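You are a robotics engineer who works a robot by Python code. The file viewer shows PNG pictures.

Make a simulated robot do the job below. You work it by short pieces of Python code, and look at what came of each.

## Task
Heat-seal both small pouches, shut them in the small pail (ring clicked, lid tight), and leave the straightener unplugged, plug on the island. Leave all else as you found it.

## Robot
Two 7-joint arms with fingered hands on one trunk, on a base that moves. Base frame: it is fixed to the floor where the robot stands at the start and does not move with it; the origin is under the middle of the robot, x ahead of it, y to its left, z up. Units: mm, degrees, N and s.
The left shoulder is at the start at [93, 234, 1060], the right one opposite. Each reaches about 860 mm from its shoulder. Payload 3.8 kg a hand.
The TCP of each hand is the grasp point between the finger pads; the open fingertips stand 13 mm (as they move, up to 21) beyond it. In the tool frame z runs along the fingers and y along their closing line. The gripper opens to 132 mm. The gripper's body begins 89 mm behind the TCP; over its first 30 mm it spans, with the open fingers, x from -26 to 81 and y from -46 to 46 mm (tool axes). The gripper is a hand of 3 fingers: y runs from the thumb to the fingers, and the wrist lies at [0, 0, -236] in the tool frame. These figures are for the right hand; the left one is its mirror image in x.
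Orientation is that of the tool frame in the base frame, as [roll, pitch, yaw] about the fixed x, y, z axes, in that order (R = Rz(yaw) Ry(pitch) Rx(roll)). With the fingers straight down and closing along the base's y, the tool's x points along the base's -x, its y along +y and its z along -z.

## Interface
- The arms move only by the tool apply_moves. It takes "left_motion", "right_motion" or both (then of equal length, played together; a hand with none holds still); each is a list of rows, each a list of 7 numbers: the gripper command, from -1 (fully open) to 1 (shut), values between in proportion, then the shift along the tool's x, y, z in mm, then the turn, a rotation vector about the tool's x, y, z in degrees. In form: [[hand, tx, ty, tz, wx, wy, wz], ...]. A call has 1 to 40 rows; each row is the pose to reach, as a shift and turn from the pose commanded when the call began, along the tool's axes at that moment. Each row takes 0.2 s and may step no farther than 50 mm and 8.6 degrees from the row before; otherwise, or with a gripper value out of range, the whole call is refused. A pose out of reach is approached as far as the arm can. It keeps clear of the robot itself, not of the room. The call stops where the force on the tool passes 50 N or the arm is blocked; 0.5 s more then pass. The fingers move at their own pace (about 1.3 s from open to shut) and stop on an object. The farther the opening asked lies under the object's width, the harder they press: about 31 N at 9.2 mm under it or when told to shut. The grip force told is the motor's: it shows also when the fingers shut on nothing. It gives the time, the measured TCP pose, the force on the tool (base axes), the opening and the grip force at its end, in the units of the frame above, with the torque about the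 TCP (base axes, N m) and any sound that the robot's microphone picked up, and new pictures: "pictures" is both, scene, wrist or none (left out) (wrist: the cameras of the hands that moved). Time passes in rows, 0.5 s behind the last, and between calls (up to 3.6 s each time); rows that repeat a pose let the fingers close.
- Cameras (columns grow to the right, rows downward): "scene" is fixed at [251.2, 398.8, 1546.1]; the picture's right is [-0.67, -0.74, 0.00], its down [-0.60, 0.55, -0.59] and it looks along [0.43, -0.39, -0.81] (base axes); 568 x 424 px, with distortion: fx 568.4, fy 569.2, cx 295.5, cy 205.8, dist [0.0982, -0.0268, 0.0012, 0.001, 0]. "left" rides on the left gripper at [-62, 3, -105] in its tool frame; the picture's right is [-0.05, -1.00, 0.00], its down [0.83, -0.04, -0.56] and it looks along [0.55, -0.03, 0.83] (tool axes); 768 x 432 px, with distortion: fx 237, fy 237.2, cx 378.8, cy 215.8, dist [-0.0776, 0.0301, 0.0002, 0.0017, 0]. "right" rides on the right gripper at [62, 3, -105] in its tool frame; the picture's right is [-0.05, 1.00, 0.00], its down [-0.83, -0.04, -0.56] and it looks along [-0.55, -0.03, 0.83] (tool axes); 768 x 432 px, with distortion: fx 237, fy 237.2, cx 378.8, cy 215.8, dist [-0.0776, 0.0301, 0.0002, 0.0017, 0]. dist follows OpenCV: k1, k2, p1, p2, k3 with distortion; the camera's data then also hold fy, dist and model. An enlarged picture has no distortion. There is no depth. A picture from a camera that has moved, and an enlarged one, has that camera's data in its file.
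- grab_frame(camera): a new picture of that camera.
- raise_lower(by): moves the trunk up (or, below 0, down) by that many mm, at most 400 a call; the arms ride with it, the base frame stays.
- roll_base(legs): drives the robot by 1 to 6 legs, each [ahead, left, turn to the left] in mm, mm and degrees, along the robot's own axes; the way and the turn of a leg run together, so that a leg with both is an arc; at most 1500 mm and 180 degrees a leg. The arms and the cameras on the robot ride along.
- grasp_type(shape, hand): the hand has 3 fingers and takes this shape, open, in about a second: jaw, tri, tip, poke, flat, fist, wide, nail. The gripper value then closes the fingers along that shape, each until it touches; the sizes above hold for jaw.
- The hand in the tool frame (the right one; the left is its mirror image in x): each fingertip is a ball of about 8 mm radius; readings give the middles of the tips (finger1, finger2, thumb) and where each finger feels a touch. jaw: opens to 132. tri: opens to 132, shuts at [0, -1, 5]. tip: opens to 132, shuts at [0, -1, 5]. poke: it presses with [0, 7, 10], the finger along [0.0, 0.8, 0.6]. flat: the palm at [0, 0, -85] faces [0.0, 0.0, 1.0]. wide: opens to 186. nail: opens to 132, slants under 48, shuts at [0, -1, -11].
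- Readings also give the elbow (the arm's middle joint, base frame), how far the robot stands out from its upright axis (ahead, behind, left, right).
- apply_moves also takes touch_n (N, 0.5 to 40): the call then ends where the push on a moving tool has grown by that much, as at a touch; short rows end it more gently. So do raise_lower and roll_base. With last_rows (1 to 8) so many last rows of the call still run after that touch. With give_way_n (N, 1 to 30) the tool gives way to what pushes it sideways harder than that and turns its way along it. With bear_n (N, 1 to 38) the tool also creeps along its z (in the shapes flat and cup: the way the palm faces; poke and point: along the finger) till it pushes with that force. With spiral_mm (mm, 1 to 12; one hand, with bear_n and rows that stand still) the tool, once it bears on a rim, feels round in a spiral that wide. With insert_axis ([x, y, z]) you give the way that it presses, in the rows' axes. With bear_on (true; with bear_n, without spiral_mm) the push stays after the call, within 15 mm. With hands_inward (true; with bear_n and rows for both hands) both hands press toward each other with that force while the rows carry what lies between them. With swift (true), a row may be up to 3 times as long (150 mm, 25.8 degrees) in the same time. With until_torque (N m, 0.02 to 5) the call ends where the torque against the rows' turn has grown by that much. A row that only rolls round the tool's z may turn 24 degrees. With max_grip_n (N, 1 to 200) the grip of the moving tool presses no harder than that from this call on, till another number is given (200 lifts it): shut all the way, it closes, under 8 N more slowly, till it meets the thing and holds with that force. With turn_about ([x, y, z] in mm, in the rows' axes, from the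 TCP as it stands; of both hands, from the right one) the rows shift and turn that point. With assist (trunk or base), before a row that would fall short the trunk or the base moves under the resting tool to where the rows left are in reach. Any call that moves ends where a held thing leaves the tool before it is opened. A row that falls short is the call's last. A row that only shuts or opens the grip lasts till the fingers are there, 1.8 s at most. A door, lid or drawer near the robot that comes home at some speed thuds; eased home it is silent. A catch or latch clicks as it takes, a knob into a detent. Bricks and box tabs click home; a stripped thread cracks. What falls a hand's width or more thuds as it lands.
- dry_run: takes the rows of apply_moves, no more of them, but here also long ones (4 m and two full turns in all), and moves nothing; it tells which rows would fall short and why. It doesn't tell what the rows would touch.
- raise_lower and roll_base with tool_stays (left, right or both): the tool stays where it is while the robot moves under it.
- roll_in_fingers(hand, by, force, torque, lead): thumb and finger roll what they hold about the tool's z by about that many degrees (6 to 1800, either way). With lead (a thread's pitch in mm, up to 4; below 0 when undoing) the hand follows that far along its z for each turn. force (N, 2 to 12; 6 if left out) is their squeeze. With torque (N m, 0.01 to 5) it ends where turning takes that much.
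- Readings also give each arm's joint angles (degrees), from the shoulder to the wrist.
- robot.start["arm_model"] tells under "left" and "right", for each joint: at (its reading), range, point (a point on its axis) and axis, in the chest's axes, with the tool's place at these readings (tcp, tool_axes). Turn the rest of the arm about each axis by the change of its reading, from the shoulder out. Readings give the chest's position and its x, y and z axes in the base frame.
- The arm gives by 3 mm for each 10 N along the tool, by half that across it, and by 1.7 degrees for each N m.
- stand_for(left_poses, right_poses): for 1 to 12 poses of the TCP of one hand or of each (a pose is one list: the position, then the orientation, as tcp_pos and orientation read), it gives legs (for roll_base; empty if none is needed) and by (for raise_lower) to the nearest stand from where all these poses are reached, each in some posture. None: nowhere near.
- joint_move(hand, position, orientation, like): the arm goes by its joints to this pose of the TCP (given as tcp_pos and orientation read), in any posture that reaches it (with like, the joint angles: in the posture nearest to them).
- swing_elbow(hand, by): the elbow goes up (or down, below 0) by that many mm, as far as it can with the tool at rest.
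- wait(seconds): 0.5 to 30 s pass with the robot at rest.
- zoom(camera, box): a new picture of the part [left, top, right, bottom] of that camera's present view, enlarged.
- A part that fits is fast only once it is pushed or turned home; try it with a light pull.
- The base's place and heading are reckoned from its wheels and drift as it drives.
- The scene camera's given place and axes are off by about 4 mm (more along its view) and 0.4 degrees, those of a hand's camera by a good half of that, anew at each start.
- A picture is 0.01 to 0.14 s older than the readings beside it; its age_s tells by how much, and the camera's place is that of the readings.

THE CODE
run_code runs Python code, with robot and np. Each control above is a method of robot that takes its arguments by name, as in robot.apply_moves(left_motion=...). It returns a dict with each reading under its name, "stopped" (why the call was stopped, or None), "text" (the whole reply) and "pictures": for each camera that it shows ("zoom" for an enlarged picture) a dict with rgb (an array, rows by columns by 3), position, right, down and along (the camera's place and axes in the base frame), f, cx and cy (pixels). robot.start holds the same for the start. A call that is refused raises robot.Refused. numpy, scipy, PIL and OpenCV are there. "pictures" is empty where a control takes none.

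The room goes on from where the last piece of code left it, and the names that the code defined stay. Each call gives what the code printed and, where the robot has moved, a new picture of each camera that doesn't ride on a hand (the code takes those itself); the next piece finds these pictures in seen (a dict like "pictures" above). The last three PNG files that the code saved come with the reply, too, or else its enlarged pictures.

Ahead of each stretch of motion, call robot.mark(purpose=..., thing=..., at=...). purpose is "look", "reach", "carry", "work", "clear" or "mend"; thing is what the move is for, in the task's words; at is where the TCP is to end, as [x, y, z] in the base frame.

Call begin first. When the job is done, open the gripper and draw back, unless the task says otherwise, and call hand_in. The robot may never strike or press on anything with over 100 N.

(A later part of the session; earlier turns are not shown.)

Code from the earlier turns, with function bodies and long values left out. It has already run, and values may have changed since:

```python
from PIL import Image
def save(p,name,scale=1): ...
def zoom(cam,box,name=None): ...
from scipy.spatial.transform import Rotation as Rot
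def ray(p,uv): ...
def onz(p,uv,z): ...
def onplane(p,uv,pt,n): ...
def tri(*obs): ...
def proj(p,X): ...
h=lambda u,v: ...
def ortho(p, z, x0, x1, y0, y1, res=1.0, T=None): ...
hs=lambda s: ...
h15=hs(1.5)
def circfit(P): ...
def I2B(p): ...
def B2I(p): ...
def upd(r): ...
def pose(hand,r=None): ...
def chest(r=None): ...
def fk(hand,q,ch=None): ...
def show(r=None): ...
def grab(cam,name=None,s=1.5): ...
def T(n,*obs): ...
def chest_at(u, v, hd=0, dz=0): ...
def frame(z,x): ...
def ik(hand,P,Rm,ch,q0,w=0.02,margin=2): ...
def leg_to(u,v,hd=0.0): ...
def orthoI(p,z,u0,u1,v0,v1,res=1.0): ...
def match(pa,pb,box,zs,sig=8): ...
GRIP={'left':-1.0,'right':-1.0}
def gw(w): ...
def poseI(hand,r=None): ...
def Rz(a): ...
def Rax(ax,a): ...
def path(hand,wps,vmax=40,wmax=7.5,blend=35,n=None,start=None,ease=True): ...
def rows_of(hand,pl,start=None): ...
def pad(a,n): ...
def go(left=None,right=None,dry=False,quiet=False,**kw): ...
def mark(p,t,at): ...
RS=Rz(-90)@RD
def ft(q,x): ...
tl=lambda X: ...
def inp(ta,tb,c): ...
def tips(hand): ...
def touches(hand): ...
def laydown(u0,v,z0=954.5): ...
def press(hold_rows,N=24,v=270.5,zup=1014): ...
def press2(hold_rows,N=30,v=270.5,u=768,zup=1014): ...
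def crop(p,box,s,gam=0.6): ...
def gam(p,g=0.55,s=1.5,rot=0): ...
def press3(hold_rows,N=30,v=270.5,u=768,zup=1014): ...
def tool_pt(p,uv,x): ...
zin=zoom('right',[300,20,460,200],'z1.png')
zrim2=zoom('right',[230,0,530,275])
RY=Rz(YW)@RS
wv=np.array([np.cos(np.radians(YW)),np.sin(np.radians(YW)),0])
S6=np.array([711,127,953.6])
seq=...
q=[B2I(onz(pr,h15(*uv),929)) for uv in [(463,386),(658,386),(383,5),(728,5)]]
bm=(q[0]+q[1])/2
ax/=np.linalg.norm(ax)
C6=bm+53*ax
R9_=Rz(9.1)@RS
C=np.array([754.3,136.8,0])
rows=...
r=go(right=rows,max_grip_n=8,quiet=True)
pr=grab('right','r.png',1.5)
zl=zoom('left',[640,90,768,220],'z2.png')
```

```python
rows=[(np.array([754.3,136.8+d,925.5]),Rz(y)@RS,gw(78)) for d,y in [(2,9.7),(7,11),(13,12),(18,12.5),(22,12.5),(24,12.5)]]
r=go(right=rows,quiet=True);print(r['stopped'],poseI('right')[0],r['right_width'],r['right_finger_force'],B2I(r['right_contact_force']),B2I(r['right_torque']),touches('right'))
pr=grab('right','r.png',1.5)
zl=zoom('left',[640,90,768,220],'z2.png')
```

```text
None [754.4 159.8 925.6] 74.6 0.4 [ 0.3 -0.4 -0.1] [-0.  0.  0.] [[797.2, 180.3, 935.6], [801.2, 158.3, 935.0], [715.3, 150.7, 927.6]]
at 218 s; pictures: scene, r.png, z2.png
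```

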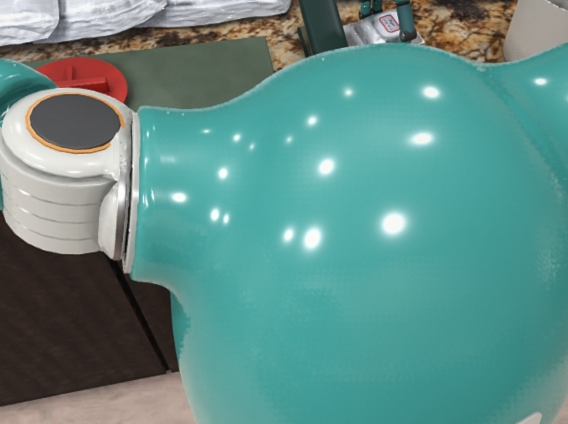

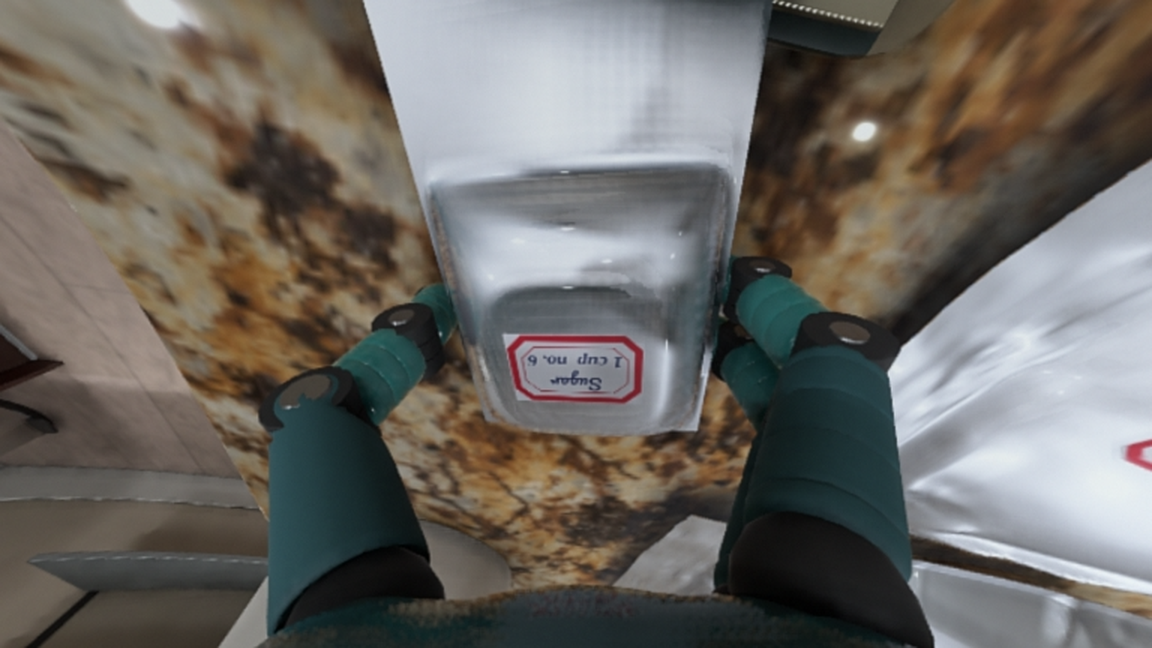

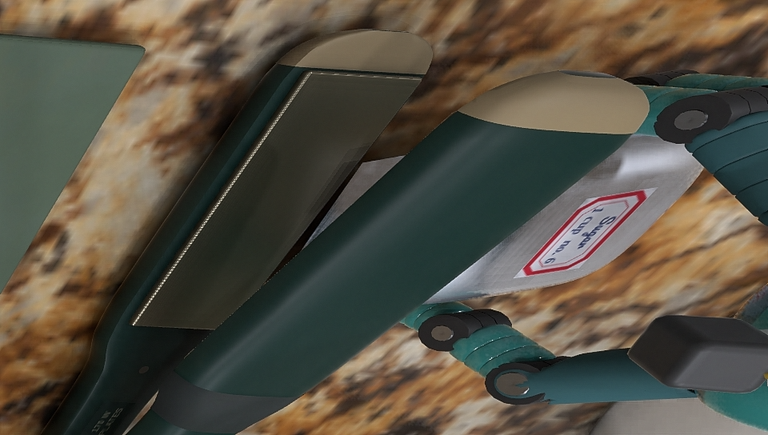

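```python
print([np.round(B2I(onz(zl,(362,163),z_)),1) for z_ in (929,933,937)],np.round(B2I(onz(zl,(358,166),929.2)),1))
RY2=Rz(12.5)@RS;C=np.array([754.3,164.3,0])
rows=[(C+[0,-1,925.5],RY2,gw(78)),(C+[0,0,925.5],RY2,gw(78)),(C+[0,0,925.5],RY2,gw(90)),(C+[0,0,927],RY2,gw(99)),(C+[0,0,935],RY2,gw(99)),(C+[0,0,943],RY2,gw(92)),(C+[0,0,943.5],RY2,gw(84))]
r=go(right=rows,max_grip_n=5,quiet=True);print(r['stopped'],poseI('right')[0],r['right_width'],r['right_finger_force'],B2I(r['right_contact_force']),touches('right'))
pr=grab('right','r.png',1.5)
zl=zoom('left',[640,90,768,220],'z2.png')
```

```text
[array([777.5, 240.4, 929. ]), array([778.3, 245.8, 933. ]), array([779. , 251.1, 937. ])] [776.2 241.4 929.2]
None [754.3 165.3 945.1] 82.3 0.1 [0.  0.  0.8] []
at 222 s; pictures: scene, r.png, z2.png
```

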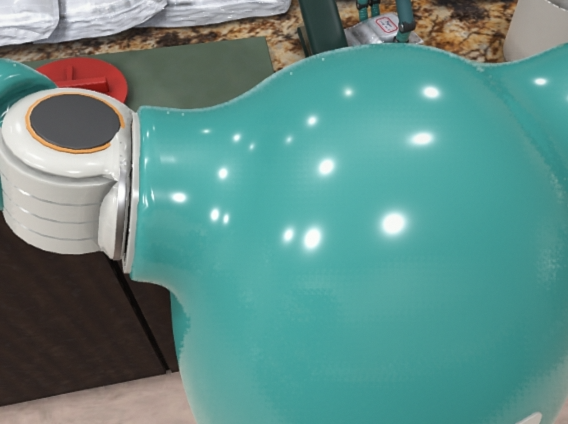

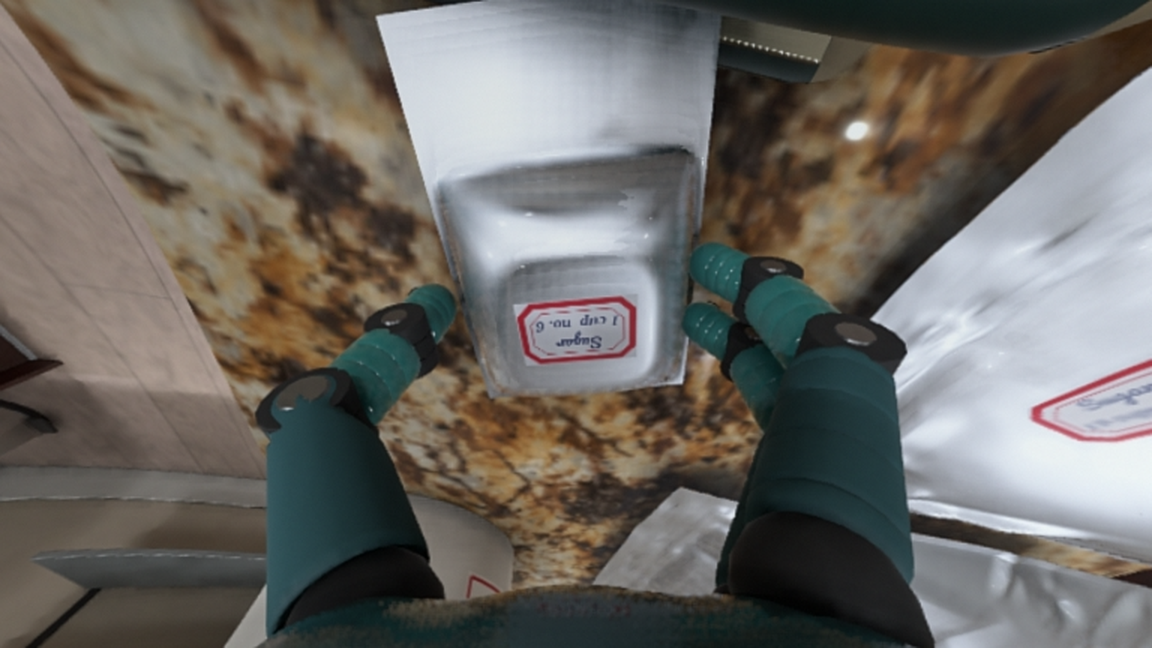

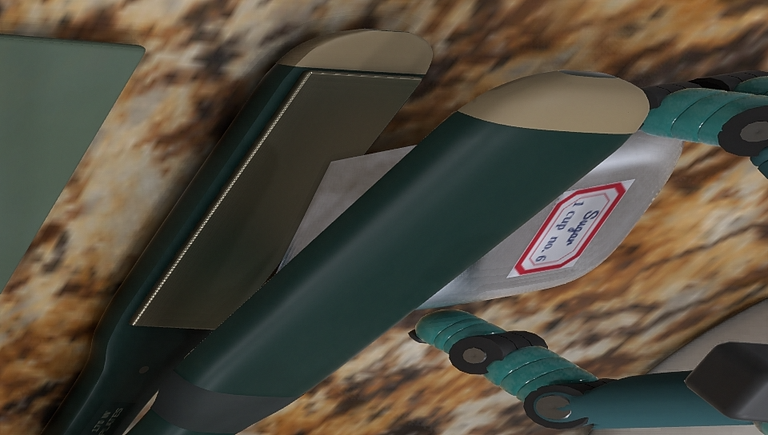

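```python
q=[B2I(onz(pr,h15(*uv),929)) for uv in [(491,398),(682,383),(377,16),(720,20)]];print(np.round(q,1),B2I(onz(zl,(331,161),929.5)))
bm=(q[0]+q[1])/2;ax=q[2]-q[0];ax/=np.linalg.norm(ax);yw=np.degrees(np.arctan2(-ax[0],ax[1]));print(bm,yw)
C6=bm+55*ax;C6[2]=943.5;print(C6)
Pe=np.array([754,196,943.5])
rows=[(C6,Rz(yw)@RS,gw(74)),(C6,Rz(yw)@RS,gw(66)),(C6,Rz(yw)@RS,gw(66))]
for a,b in [(.04,.1),(.14,.33),(.28,.6),(.45,.85),(.63,1),(.8,1),(.93,1),(1,1)]: rows.append((C6+(Pe-C6)*a,Rz(yw*(1-b)-1.0*b)@RS,gw(66)))
r=go(right=rows,max_grip_n=5,quiet=True);print(r['stopped'],poseI('right')[0],r['right_width'],r['right_finger_force'],B2I(r['right_contact_force']),touches('right'))
pr=grab('right','r.png',1.5)
z2_=zoom('left',[650,105,715,190],'z1.png')
o=orthoI(z2_,929.5,690,820,215,300,0.2);Image.fromarray(np.array(o).astype(np.uint8)).save('z2.png')
```

```text
[[728.  102.4 929. ]
 [814.  126.3 929. ]
 [690.9 238.1 929. ]
 [780.5 252.1 929. ]] [777.6 255.6 929.5]
[771.  114.4 929. ] 15.284698703943171
[756.5 167.4 943.5]
None [755.3 195.4 943.5] 69.3 4.6 [-0.3 -1.6  3. ] [[795.8, 207.3, 933.9], [793.0, 182.6, 934.9], [718.7, 195.9, 935.1]]
at 225 s; pictures: scene, r.png, z1.png, z2.png
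```

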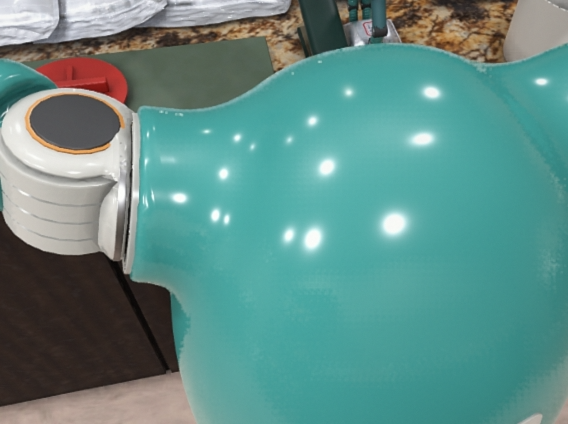

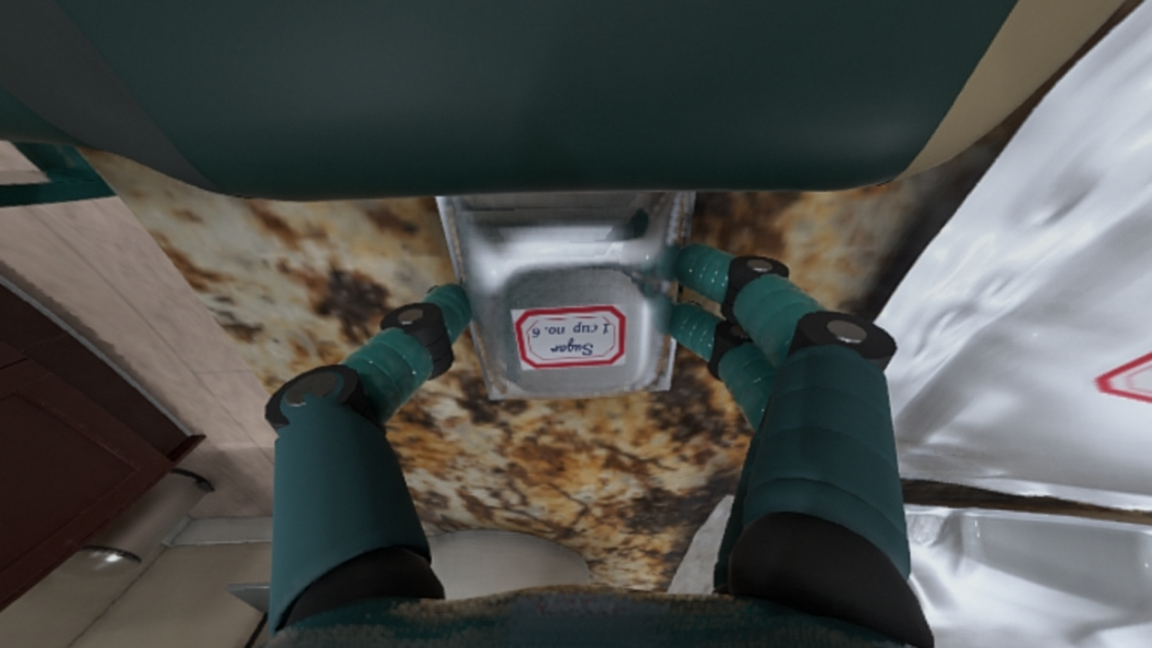

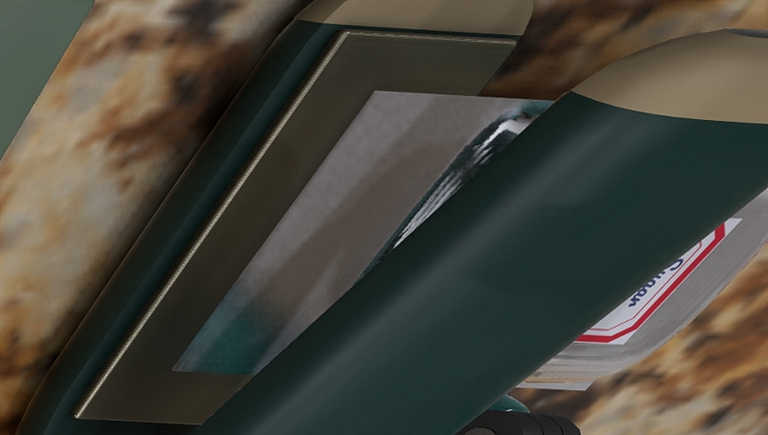

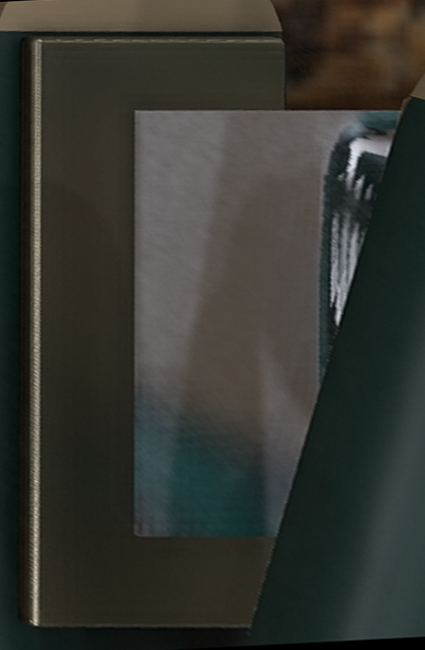

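```python
Rq=Rz(-1)@RS
r=go(right=[(np.array([753.5-d*0.3,195.5+d,943.5]),Rq,gw(66)) for d in (2,4.5,6)],quiet=True);print(r['stopped'],poseI('right')[0],r['right_width'],B2I(r['right_contact_force']))
mark('work','straightener, to heat-seal the second small pouch',[768,270.5,962])
P,_=poseI('right')
pl=[(P,RS,gw(84))]+path('right',[((753,P[1]+1,995),RS,gw(84)),((758,222,1026),RS,gw(40)),((763,270.5,1018),RS,1.0)],vmax=20,blend=20,start=(P,RS))
pl[1]=(pl[1][0],RS,gw(84));pl[2]=(pl[2][0],RS,gw(84));pl[3]=(pl[3][0],RS,gw(84))
r=go(right=pl,max_grip_n=30,quiet=True);print(len(pl),r['stopped'],poseI('right')[0],r['right_width'])
z6a=zoom('left',[650,105,715,190],'z1.png')
o=orthoI(z6a,929.5,690,820,215,300,0.2);Image.fromarray(np.array(o).astype(np.uint8)).save('z2.png')
zk_=zoom('right',[140,150,230,205],'z3.png')
```

```text
None [750.5 200.5 944.1] 68.8 [ 1.2 -1.6  3.5]
10 None [ 761.3  271.1 1015.7] 11.3
at 228 s; pictures: scene, z1.png, z2.png, z3.png
```

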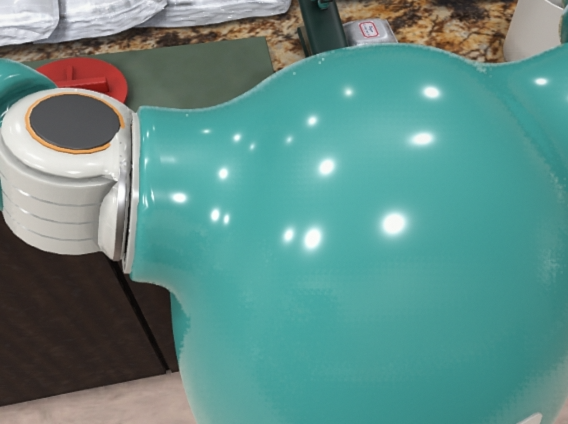

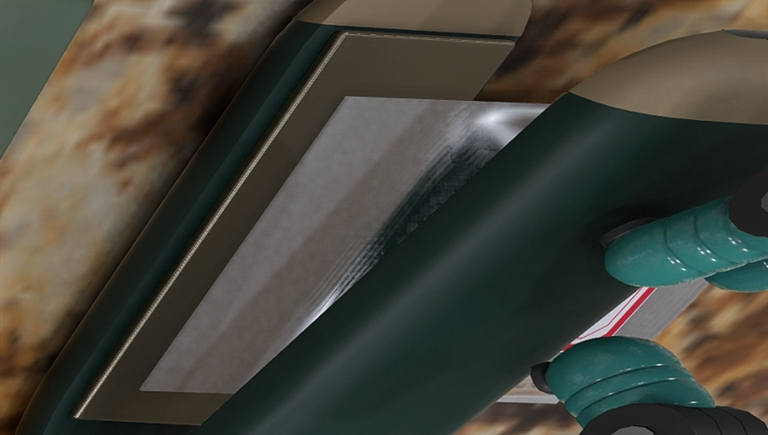

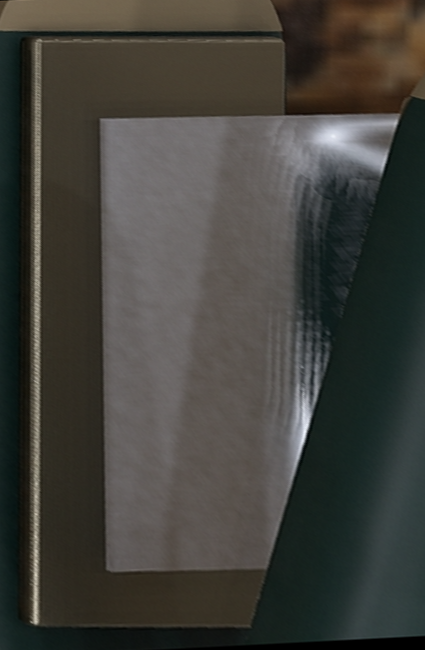

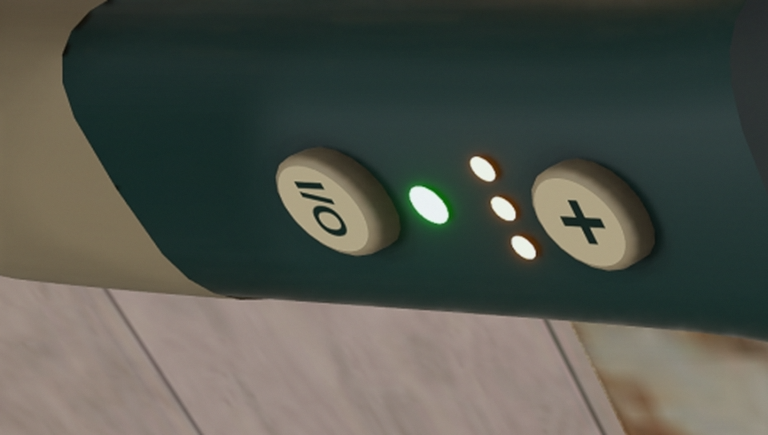

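```python
def avg_ortho(n=5):
    return np.mean([np.array(orthoI(zoom('left',[650,105,715,190]),929.5,690,820,215,300,0.2)).astype(float) for _ in range(n)],0)
A0=avg_ortho()
zs6=press3(39)
A1=avg_ortho()
z6b=zoom('left',[650,105,715,190],'z1.png')
D=np.clip(128+4*(A1-A0),0,255)
Image.fromarray(np.hstack([A0,A1,D]).astype(np.uint8)).save('z2.png')
```

```text
230.1 None [768.6 271.7 966.9] [0.4 0.3 2.5]
238.1 None [772.2 272.3 959.3] [ 1.3 -3.1 29.9] []
t 240.3 stopped: None
left I [ 782.2  703.1 1171.1] x [-1.0, -0.0, -0.01] y [-0.0, 1.0, -0.0] z [0.01, -0.0, -1.0] F [-0.3  0.4  0.3] T [-0.02, -0.01, 0.02] w 132.2 g 0.0 q [93.2, 70.9, -51.8, 76.6, -84.2, 115.6, -60.4] elb [ 536.2  807.4 1275.4]
right I [ 761.8  269.2 1011.1] x [0.0, 1.0, -0.0] y [1.0, -0.0, -0.01] z [-0.01, 0.0, -1.0] F [ 1.2 -0.2 -0.4] T [0.05, 0.02, -0.02] w 0.0 g 29.9 q [92.4, 42.7, -66.8, 90.6, 93.5, -96.0, 67.7] elb [ 623.1    9.  1215.5]
base [289. 348.] -0.3 trunk [-481.0, 1.0]
   right joints allow a turn about the tool's z of : [100.0, -240.0]
at 240 s; pictures: scene, z1.png, z2.png
```

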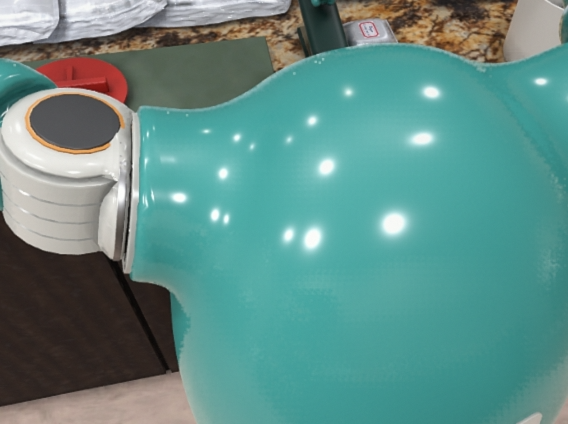

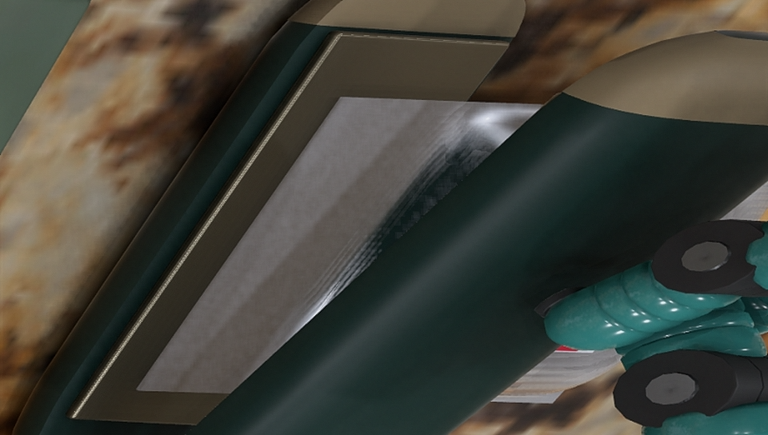

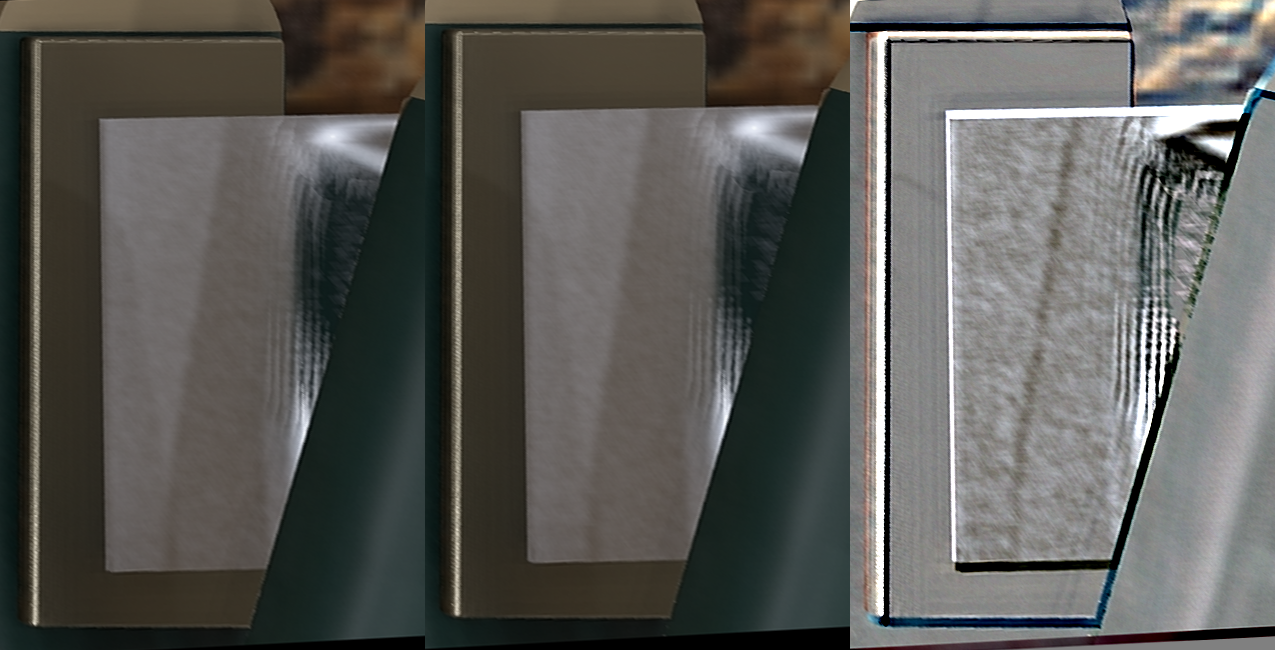

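```python
mark('carry','second small pouch, out of the straightener',[752,130,943])
Pg=np.array([752,194,943.])
pl=path('right',[((757,213,1020),RS,gw(70)),((Pg[0],Pg[1],985),RS,gw(88)),(Pg+[0,0,1],RS,gw(88))],vmax=18,blend=20)
pl+=[(Pg,RS,gw(72)),(Pg,RS,gw(66))]+[(Pg+[0,-d,0],RS,gw(66)) for d in (1,5,14,27,41,53,61,64)]
r=go(right=pl,max_grip_n=5,quiet=True);print(r['stopped'],poseI('right')[0],r['right_width'],r['right_finger_force'],B2I(r['right_contact_force']),touches('right'))
pr=grab('right','r.png',1.5)
zsc=zoom('scene',[335,5,435,60],'z1.png')
```

```text
None [750.9 131.3 944.5] 70.4 5.6 [0.2 0.6 1.7] [[786.5, 142.4, 936.1], [786.8, 119.3, 935.2], [712.2, 131.9, 937.0]]
at 245 s; pictures: scene, r.png, z1.png
```

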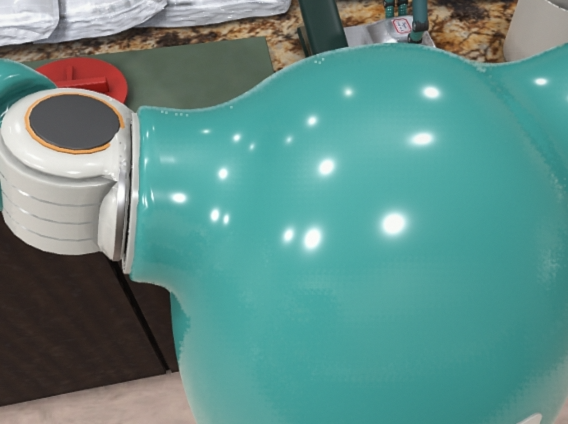

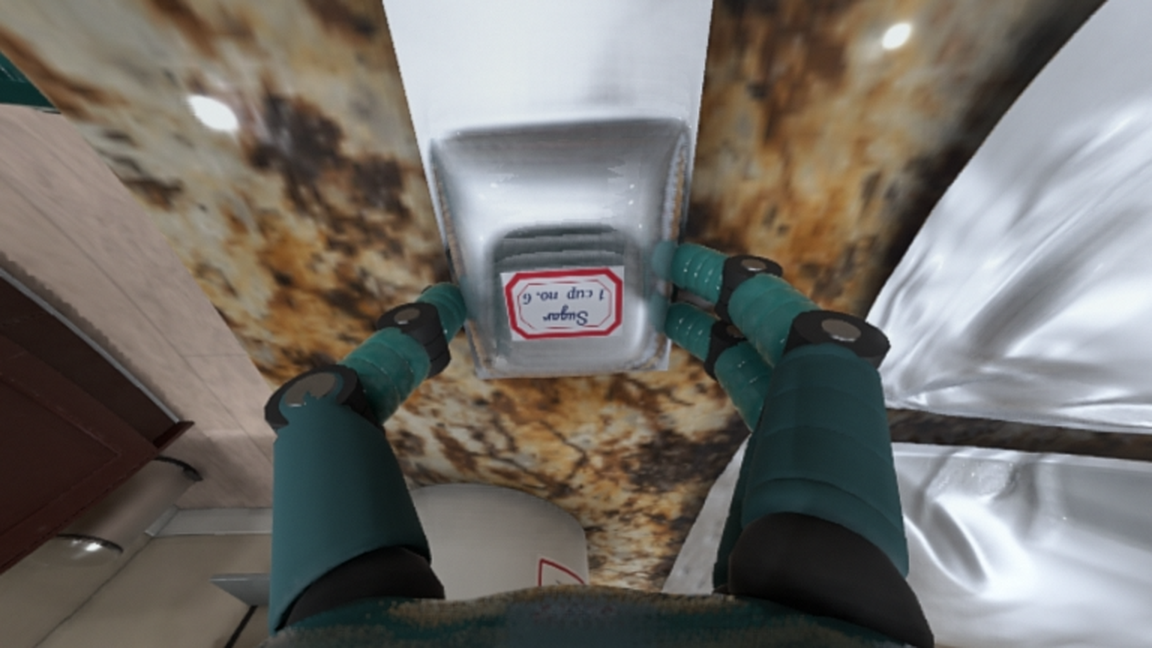

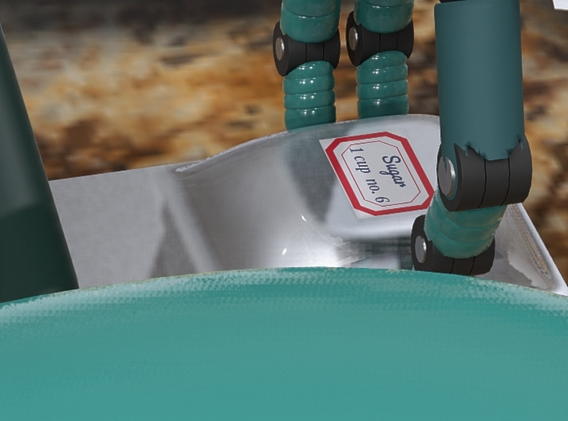

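```python
print([np.round(B2I(onz(pr,h15(*uv),929)),1) for uv in [(479,379),(668,371),(384,5),(713,5)]])
mark('reach','second small pouch',[749,133,932])
u7,v7=749.5,133.
rows=[((u7,132,943),RS,gw(90)),((u7,v7,941),RS,gw(98)),((u7,v7,936),RS,gw(98)),((u7,v7,931.5),RS,gw(96))]
rows=[(np.array(p,float),R_,g) for p,R_,g in rows]
rows+=[(np.array([u7,v7,931.5]),RS,gw(w)) for w in (86,76,66,60)]
r=go(right=rows,max_grip_n=18,quiet=True);print(r['stopped'],poseI('right')[0],r['right_width'],r['right_finger_force'],B2I(r['right_contact_force']),touches('right'))
pr=grab('right','r.png',1.5)
zsc=zoom('scene',[335,0,440,60],'z1.png')
```

```text
[array([707.5,  85.2, 929. ]), array([792.8,  85.3, 929. ]), array([707.1, 215.8, 929. ]), array([792.8, 210.6, 929. ])]
None [748.5 131.6 932.2] 41.3 1.0 [ 0.4 -1.5  0.1] [None, [788.2, 121.7, 958.5], None]
at 248 s; pictures: scene, r.png, z1.png
```

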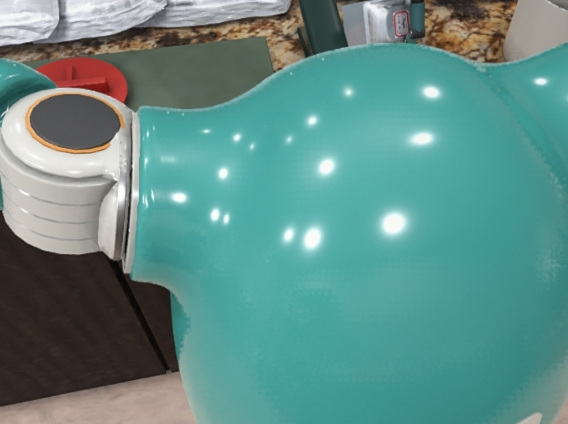

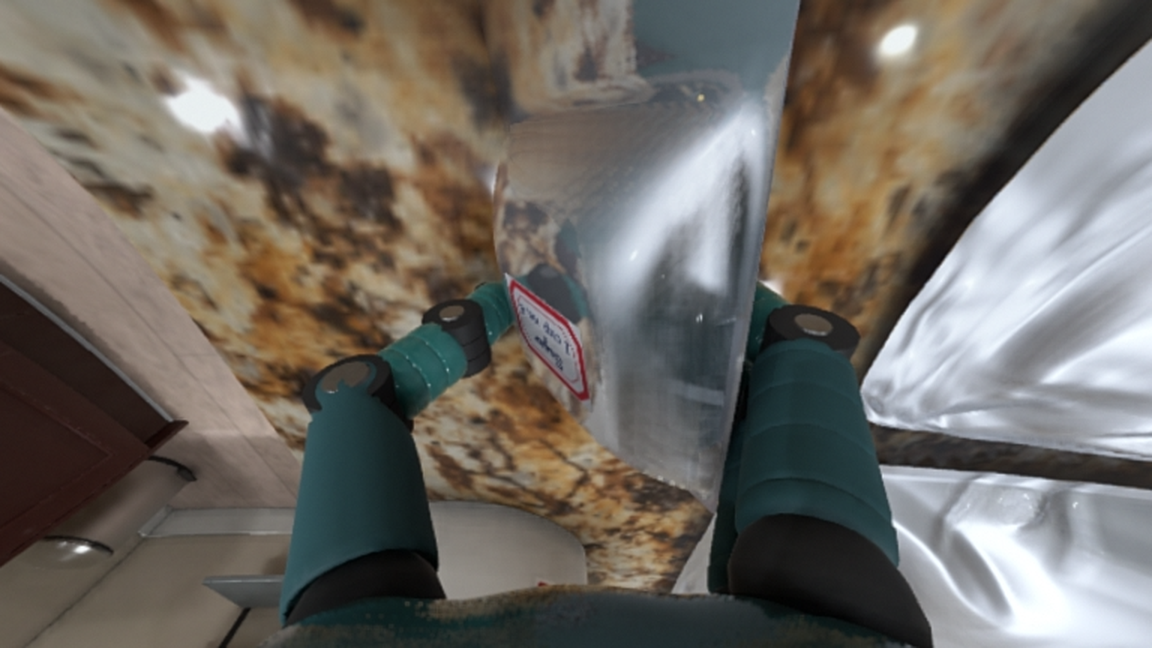

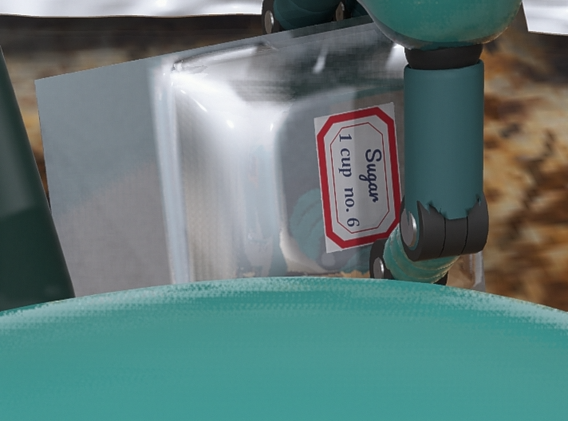

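```python
b1=B2I(onz(pr,h15(500,10),911));b2=B2I(onz(pr,h15(510,122),911));print(b1,b2)
for zt_ in (980,985,990,995):
    t1=B2I(onz(pr,h15(800,5),zt_));t2=B2I(onz(pr,h15(714,512),zt_));print(zt_,t1,t2,np.hypot(t1[0]-b1[0],zt_-911),B2I(onz(zsc,(36,80),zt_)))
print(tips('right'))
```

```text
[733.1 217.1 911. ] [732.4 189.1 911. ]
980 [780.9 204.4 980. ] [792.2  84.  980. ] 83.9488459073743 [787.1 239.1 980. ]
985 [778.4 203.7 985. ] [788.7  93.7 985. ] 86.75118672308551 [780.2 241.2 985. ]
990 [775.8 203.  990. ] [785.2 103.4 990. ] 89.81676895693171 [773.3 243.2 990. ]
995 [773.3 202.3 995. ] [781.7 113.1 995. ] 93.11959779325544 [766.5 245.3 995. ]
[[779.2 144.1 927.2]
 [779.2 120.4 925.6]
 [721.5 131.  928.4]]
at 248 s; pictures: none, as the robot has not moved
```

```python
mark('reach','second small pouch',[737,150,954.5])
R4_=Rz(3)@RS
seq=[(746,134,932.5,50),(742,139,937,58),(739,144,945,61),(737.5,148,952,61),(737,150,954.5,56),(737,150,954.5,44),(737,150,954.5,32),(737,150,954.5,24),(737,150,954.5,24)]
r=go(right=[(np.array(s[:3],float),Rz(min(3,i+1))@RS,gw(s[3])) for i,s in enumerate(seq)],max_grip_n=20,quiet=True);print(r['stopped'],poseI('right')[0],r['right_width'],r['right_finger_force'],B2I(r['right_contact_force']),touches('right'))
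pr=grab('right','r.png',1.5)
zsc=zoom('scene',[320,0,440,60],'z1.png')
zl=zoom('left',[640,90,768,220],'z2.png')
```

```text
None [737.6 151.3 954.2] 34.3 20.0 [-0.5 -0.1  2.2] [[756.2, 163.0, 952.1], [756.5, 139.9, 951.2], [720.7, 150.4, 948.8]]
at 251 s; pictures: scene, r.png, z1.png, z2.png
```

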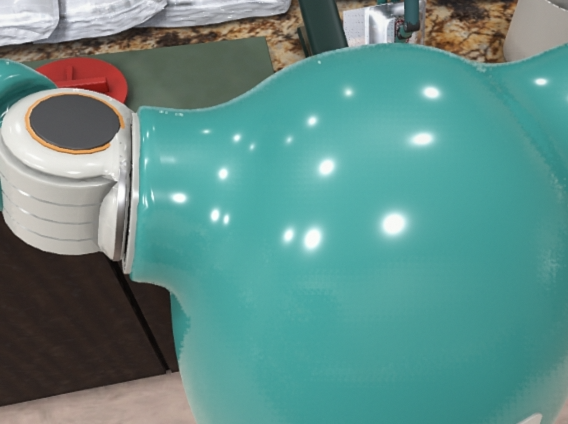

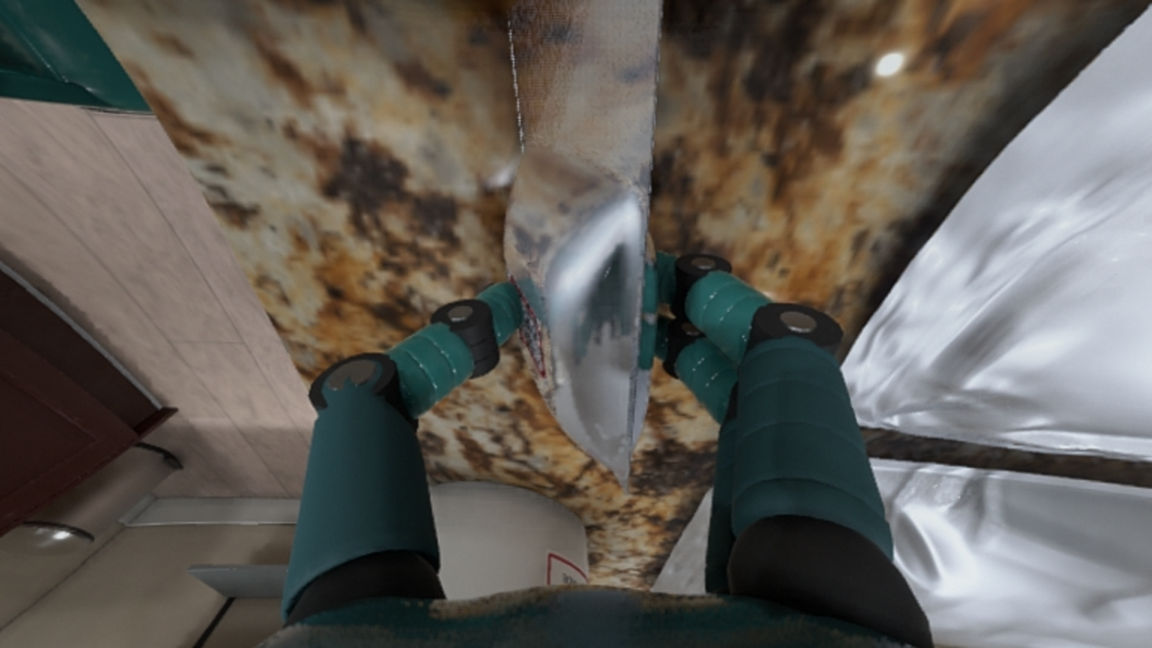

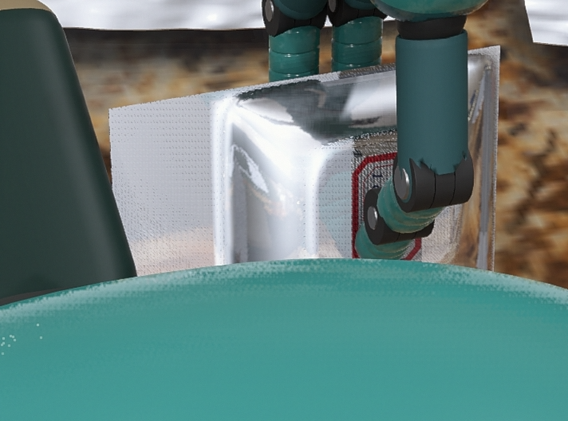

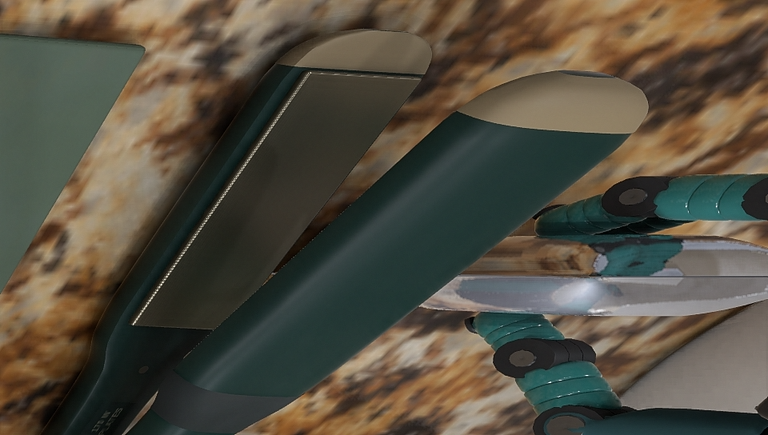

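```python
from scipy.optimize import least_squares
obs=np.array([(247,96),(477,45),(496,399),(331,408)],float)
loc=np.array([(-45,70,0),(45,70,0),(45,-70,0),(-45,-70,0)],float)
def res(x):
    Pw=Rot.from_rotvec(x[3:]).apply(loc)+x[:3]
    return np.concatenate([proj(zin,I2B(p))[0] for p in Pw])-obs.ravel()
s=least_squares(res,[670,-109,940,0,-0.4,0]);print(s.x[:3],np.degrees(s.x[3:]),s.cost);print(np.round(Rot.from_rotvec(s.x[3:]).apply(loc)+s.x[:3],1))
save(zrim2,'z1.png',2)
```

```text
[ 667.3 -111.7  936. ] [  2.4 -13.3   6.9] 7.249678111010753
[[ 615.2  -47.4  927.4]
 [ 702.1  -37.2  948.3]
 [ 719.5 -176.   944.5]
 [ 632.5 -186.3  923.6]]
at 251 s; pictures: z1.png
```

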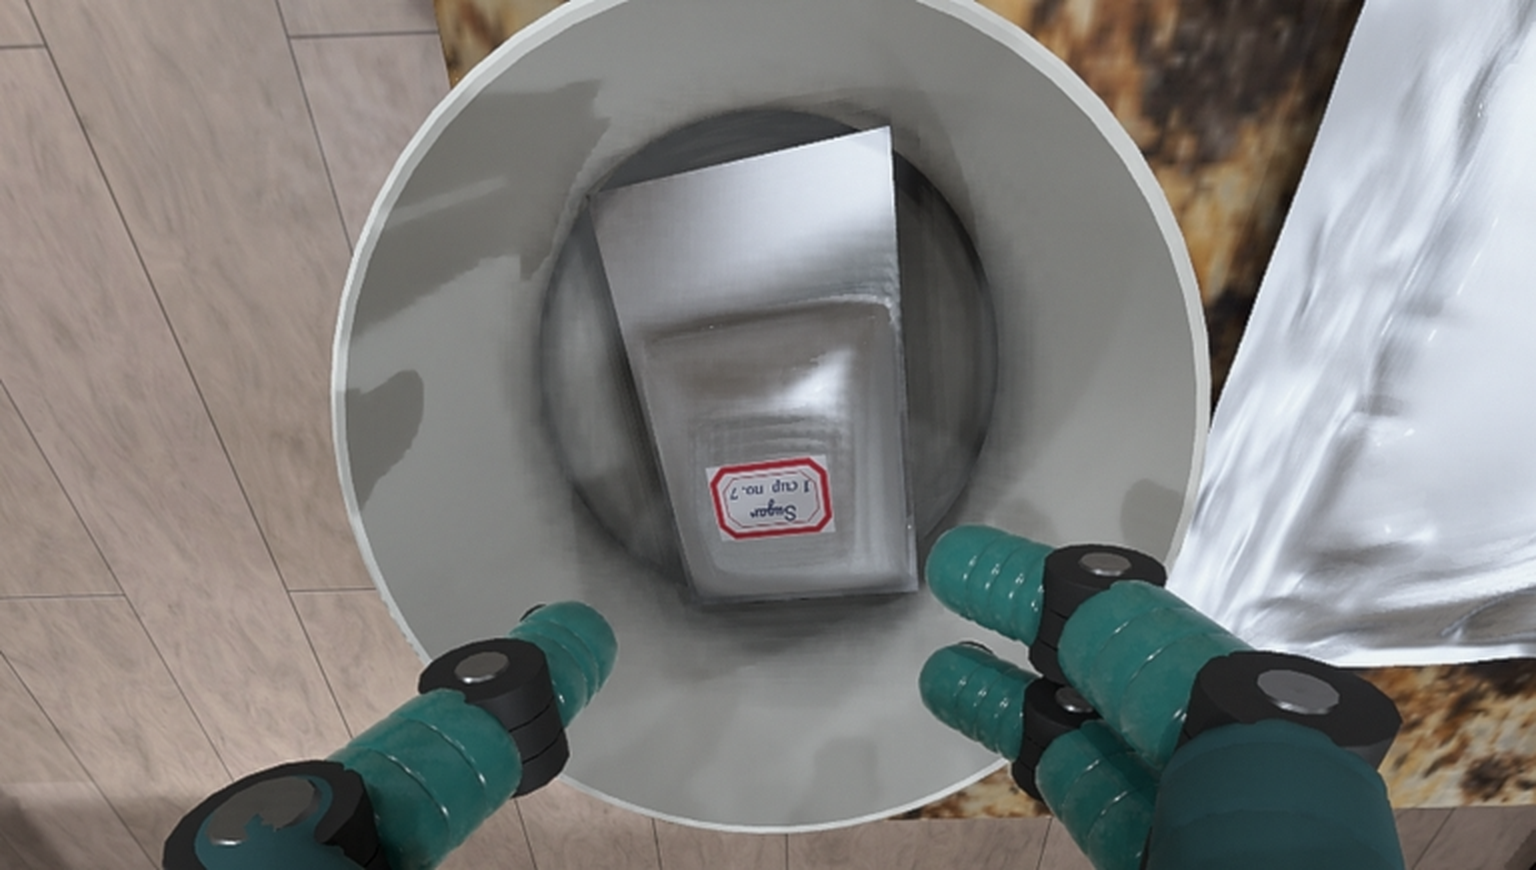

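```python
rimpts=[(580,15),(500,60),(430,130),(378,215),(347,300),(338,390),(350,500),(385,600),(415,655),(575,790),(660,817),(770,829),(880,817),(1000,762),(1185,530),(1203,420),(1197,330),(1172,230),(1120,140),(1060,72),(985,18)]
for zz in (1044,1046,1048):
    c,rr,e=circfit([B2I(onz(zrim2,h(*uv),zz)) for uv in rimpts]);print(zz,c,rr,np.abs(e).max())
mark('carry','second small pouch, into the small pail',[657,-133,995])
R7r=Rz(7)@RS
pl=path('right',[((736,138,968),R4_,None),((718,95,1100),Rz(5)@RS,None),((664,-105,1122),R7r,None),((657,-133,1100),R7r,None),((657,-133,1012),R7r,None)],vmax=32,blend=35)
r=go(right=pl,quiet=True);print(r['stopped'],poseI('right')[0],r['right_width'],B2I(r['right_contact_force']))
pr=grab('right','r.png',1.5)
if r['stopped'] is None:
    r=go(right=[(np.array([657,-133,z_]),R7r,GRIP['right']) for z_ in (1007,1002,997,992,987,983)],touch_n=1.5,quiet=True);print(r['stopped'],poseI('right')[0],r['right_width'],B2I(r['right_contact_force']))
```

```text
1044 [ 665.9 -111.5] 87.33100258569779 1.3475260014639616
1046 [ 665.9 -110.7] 86.11891372261215 1.3288233504868003
1048 [ 665.9 -109.9] 84.90682485952506 1.3101206995093975
None [ 656.6 -133.4 1012.7] 32.6 [-0.7  0.4 -1.9]
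stopped in row 4 (right hand): the force on the tool changed by as much as was asked; the commanded pose now lies on the row's line, as far along as the tool got [ 658.7 -133.4 1000.4] 32.6 [-0.2 -0.6 -0.7]
at 257 s; pictures: scene, r.png
```

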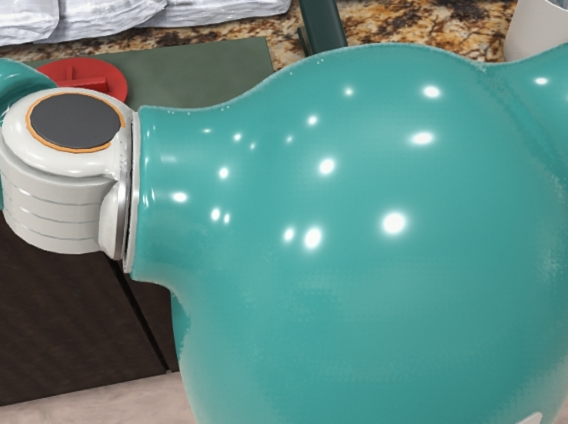

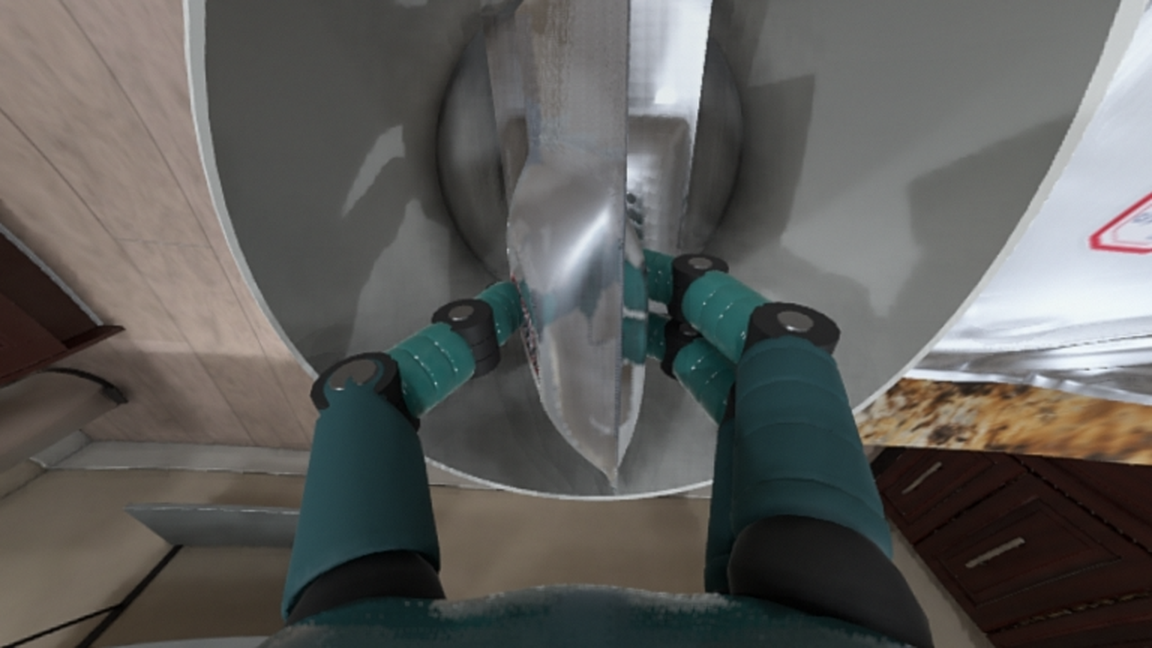

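```python
mark('clear','second small pouch',[668,-115,1090])
seq=[(660,-132.5,999,39),(663.5,-132,998,47),(667,-131,998,54),(668,-130,1004,56),(668,-130,1018,56),(668,-129,1038,56),(667,-125,1064,56),(667,-115,1090,56)]
r=go(right=[(np.array(s[:3],float),R7r,gw(s[3])) for s in seq],quiet=True);print(r['stopped'],poseI('right')[0],r['right_width'],B2I(r['right_contact_force']),[(k,r[k]) for k in r if 'sound' in k])
pr=grab('right','r.png',1.5);RP3=pr
zrim3=zoom('right',[230,0,530,275]);save(zrim3,'z1.png',2)
```

```text
None [ 665.6 -115.  1089.8] 57.3 [-0.3  0.4  0.3] []
at 259 s; pictures: scene, r.png, z1.png
```

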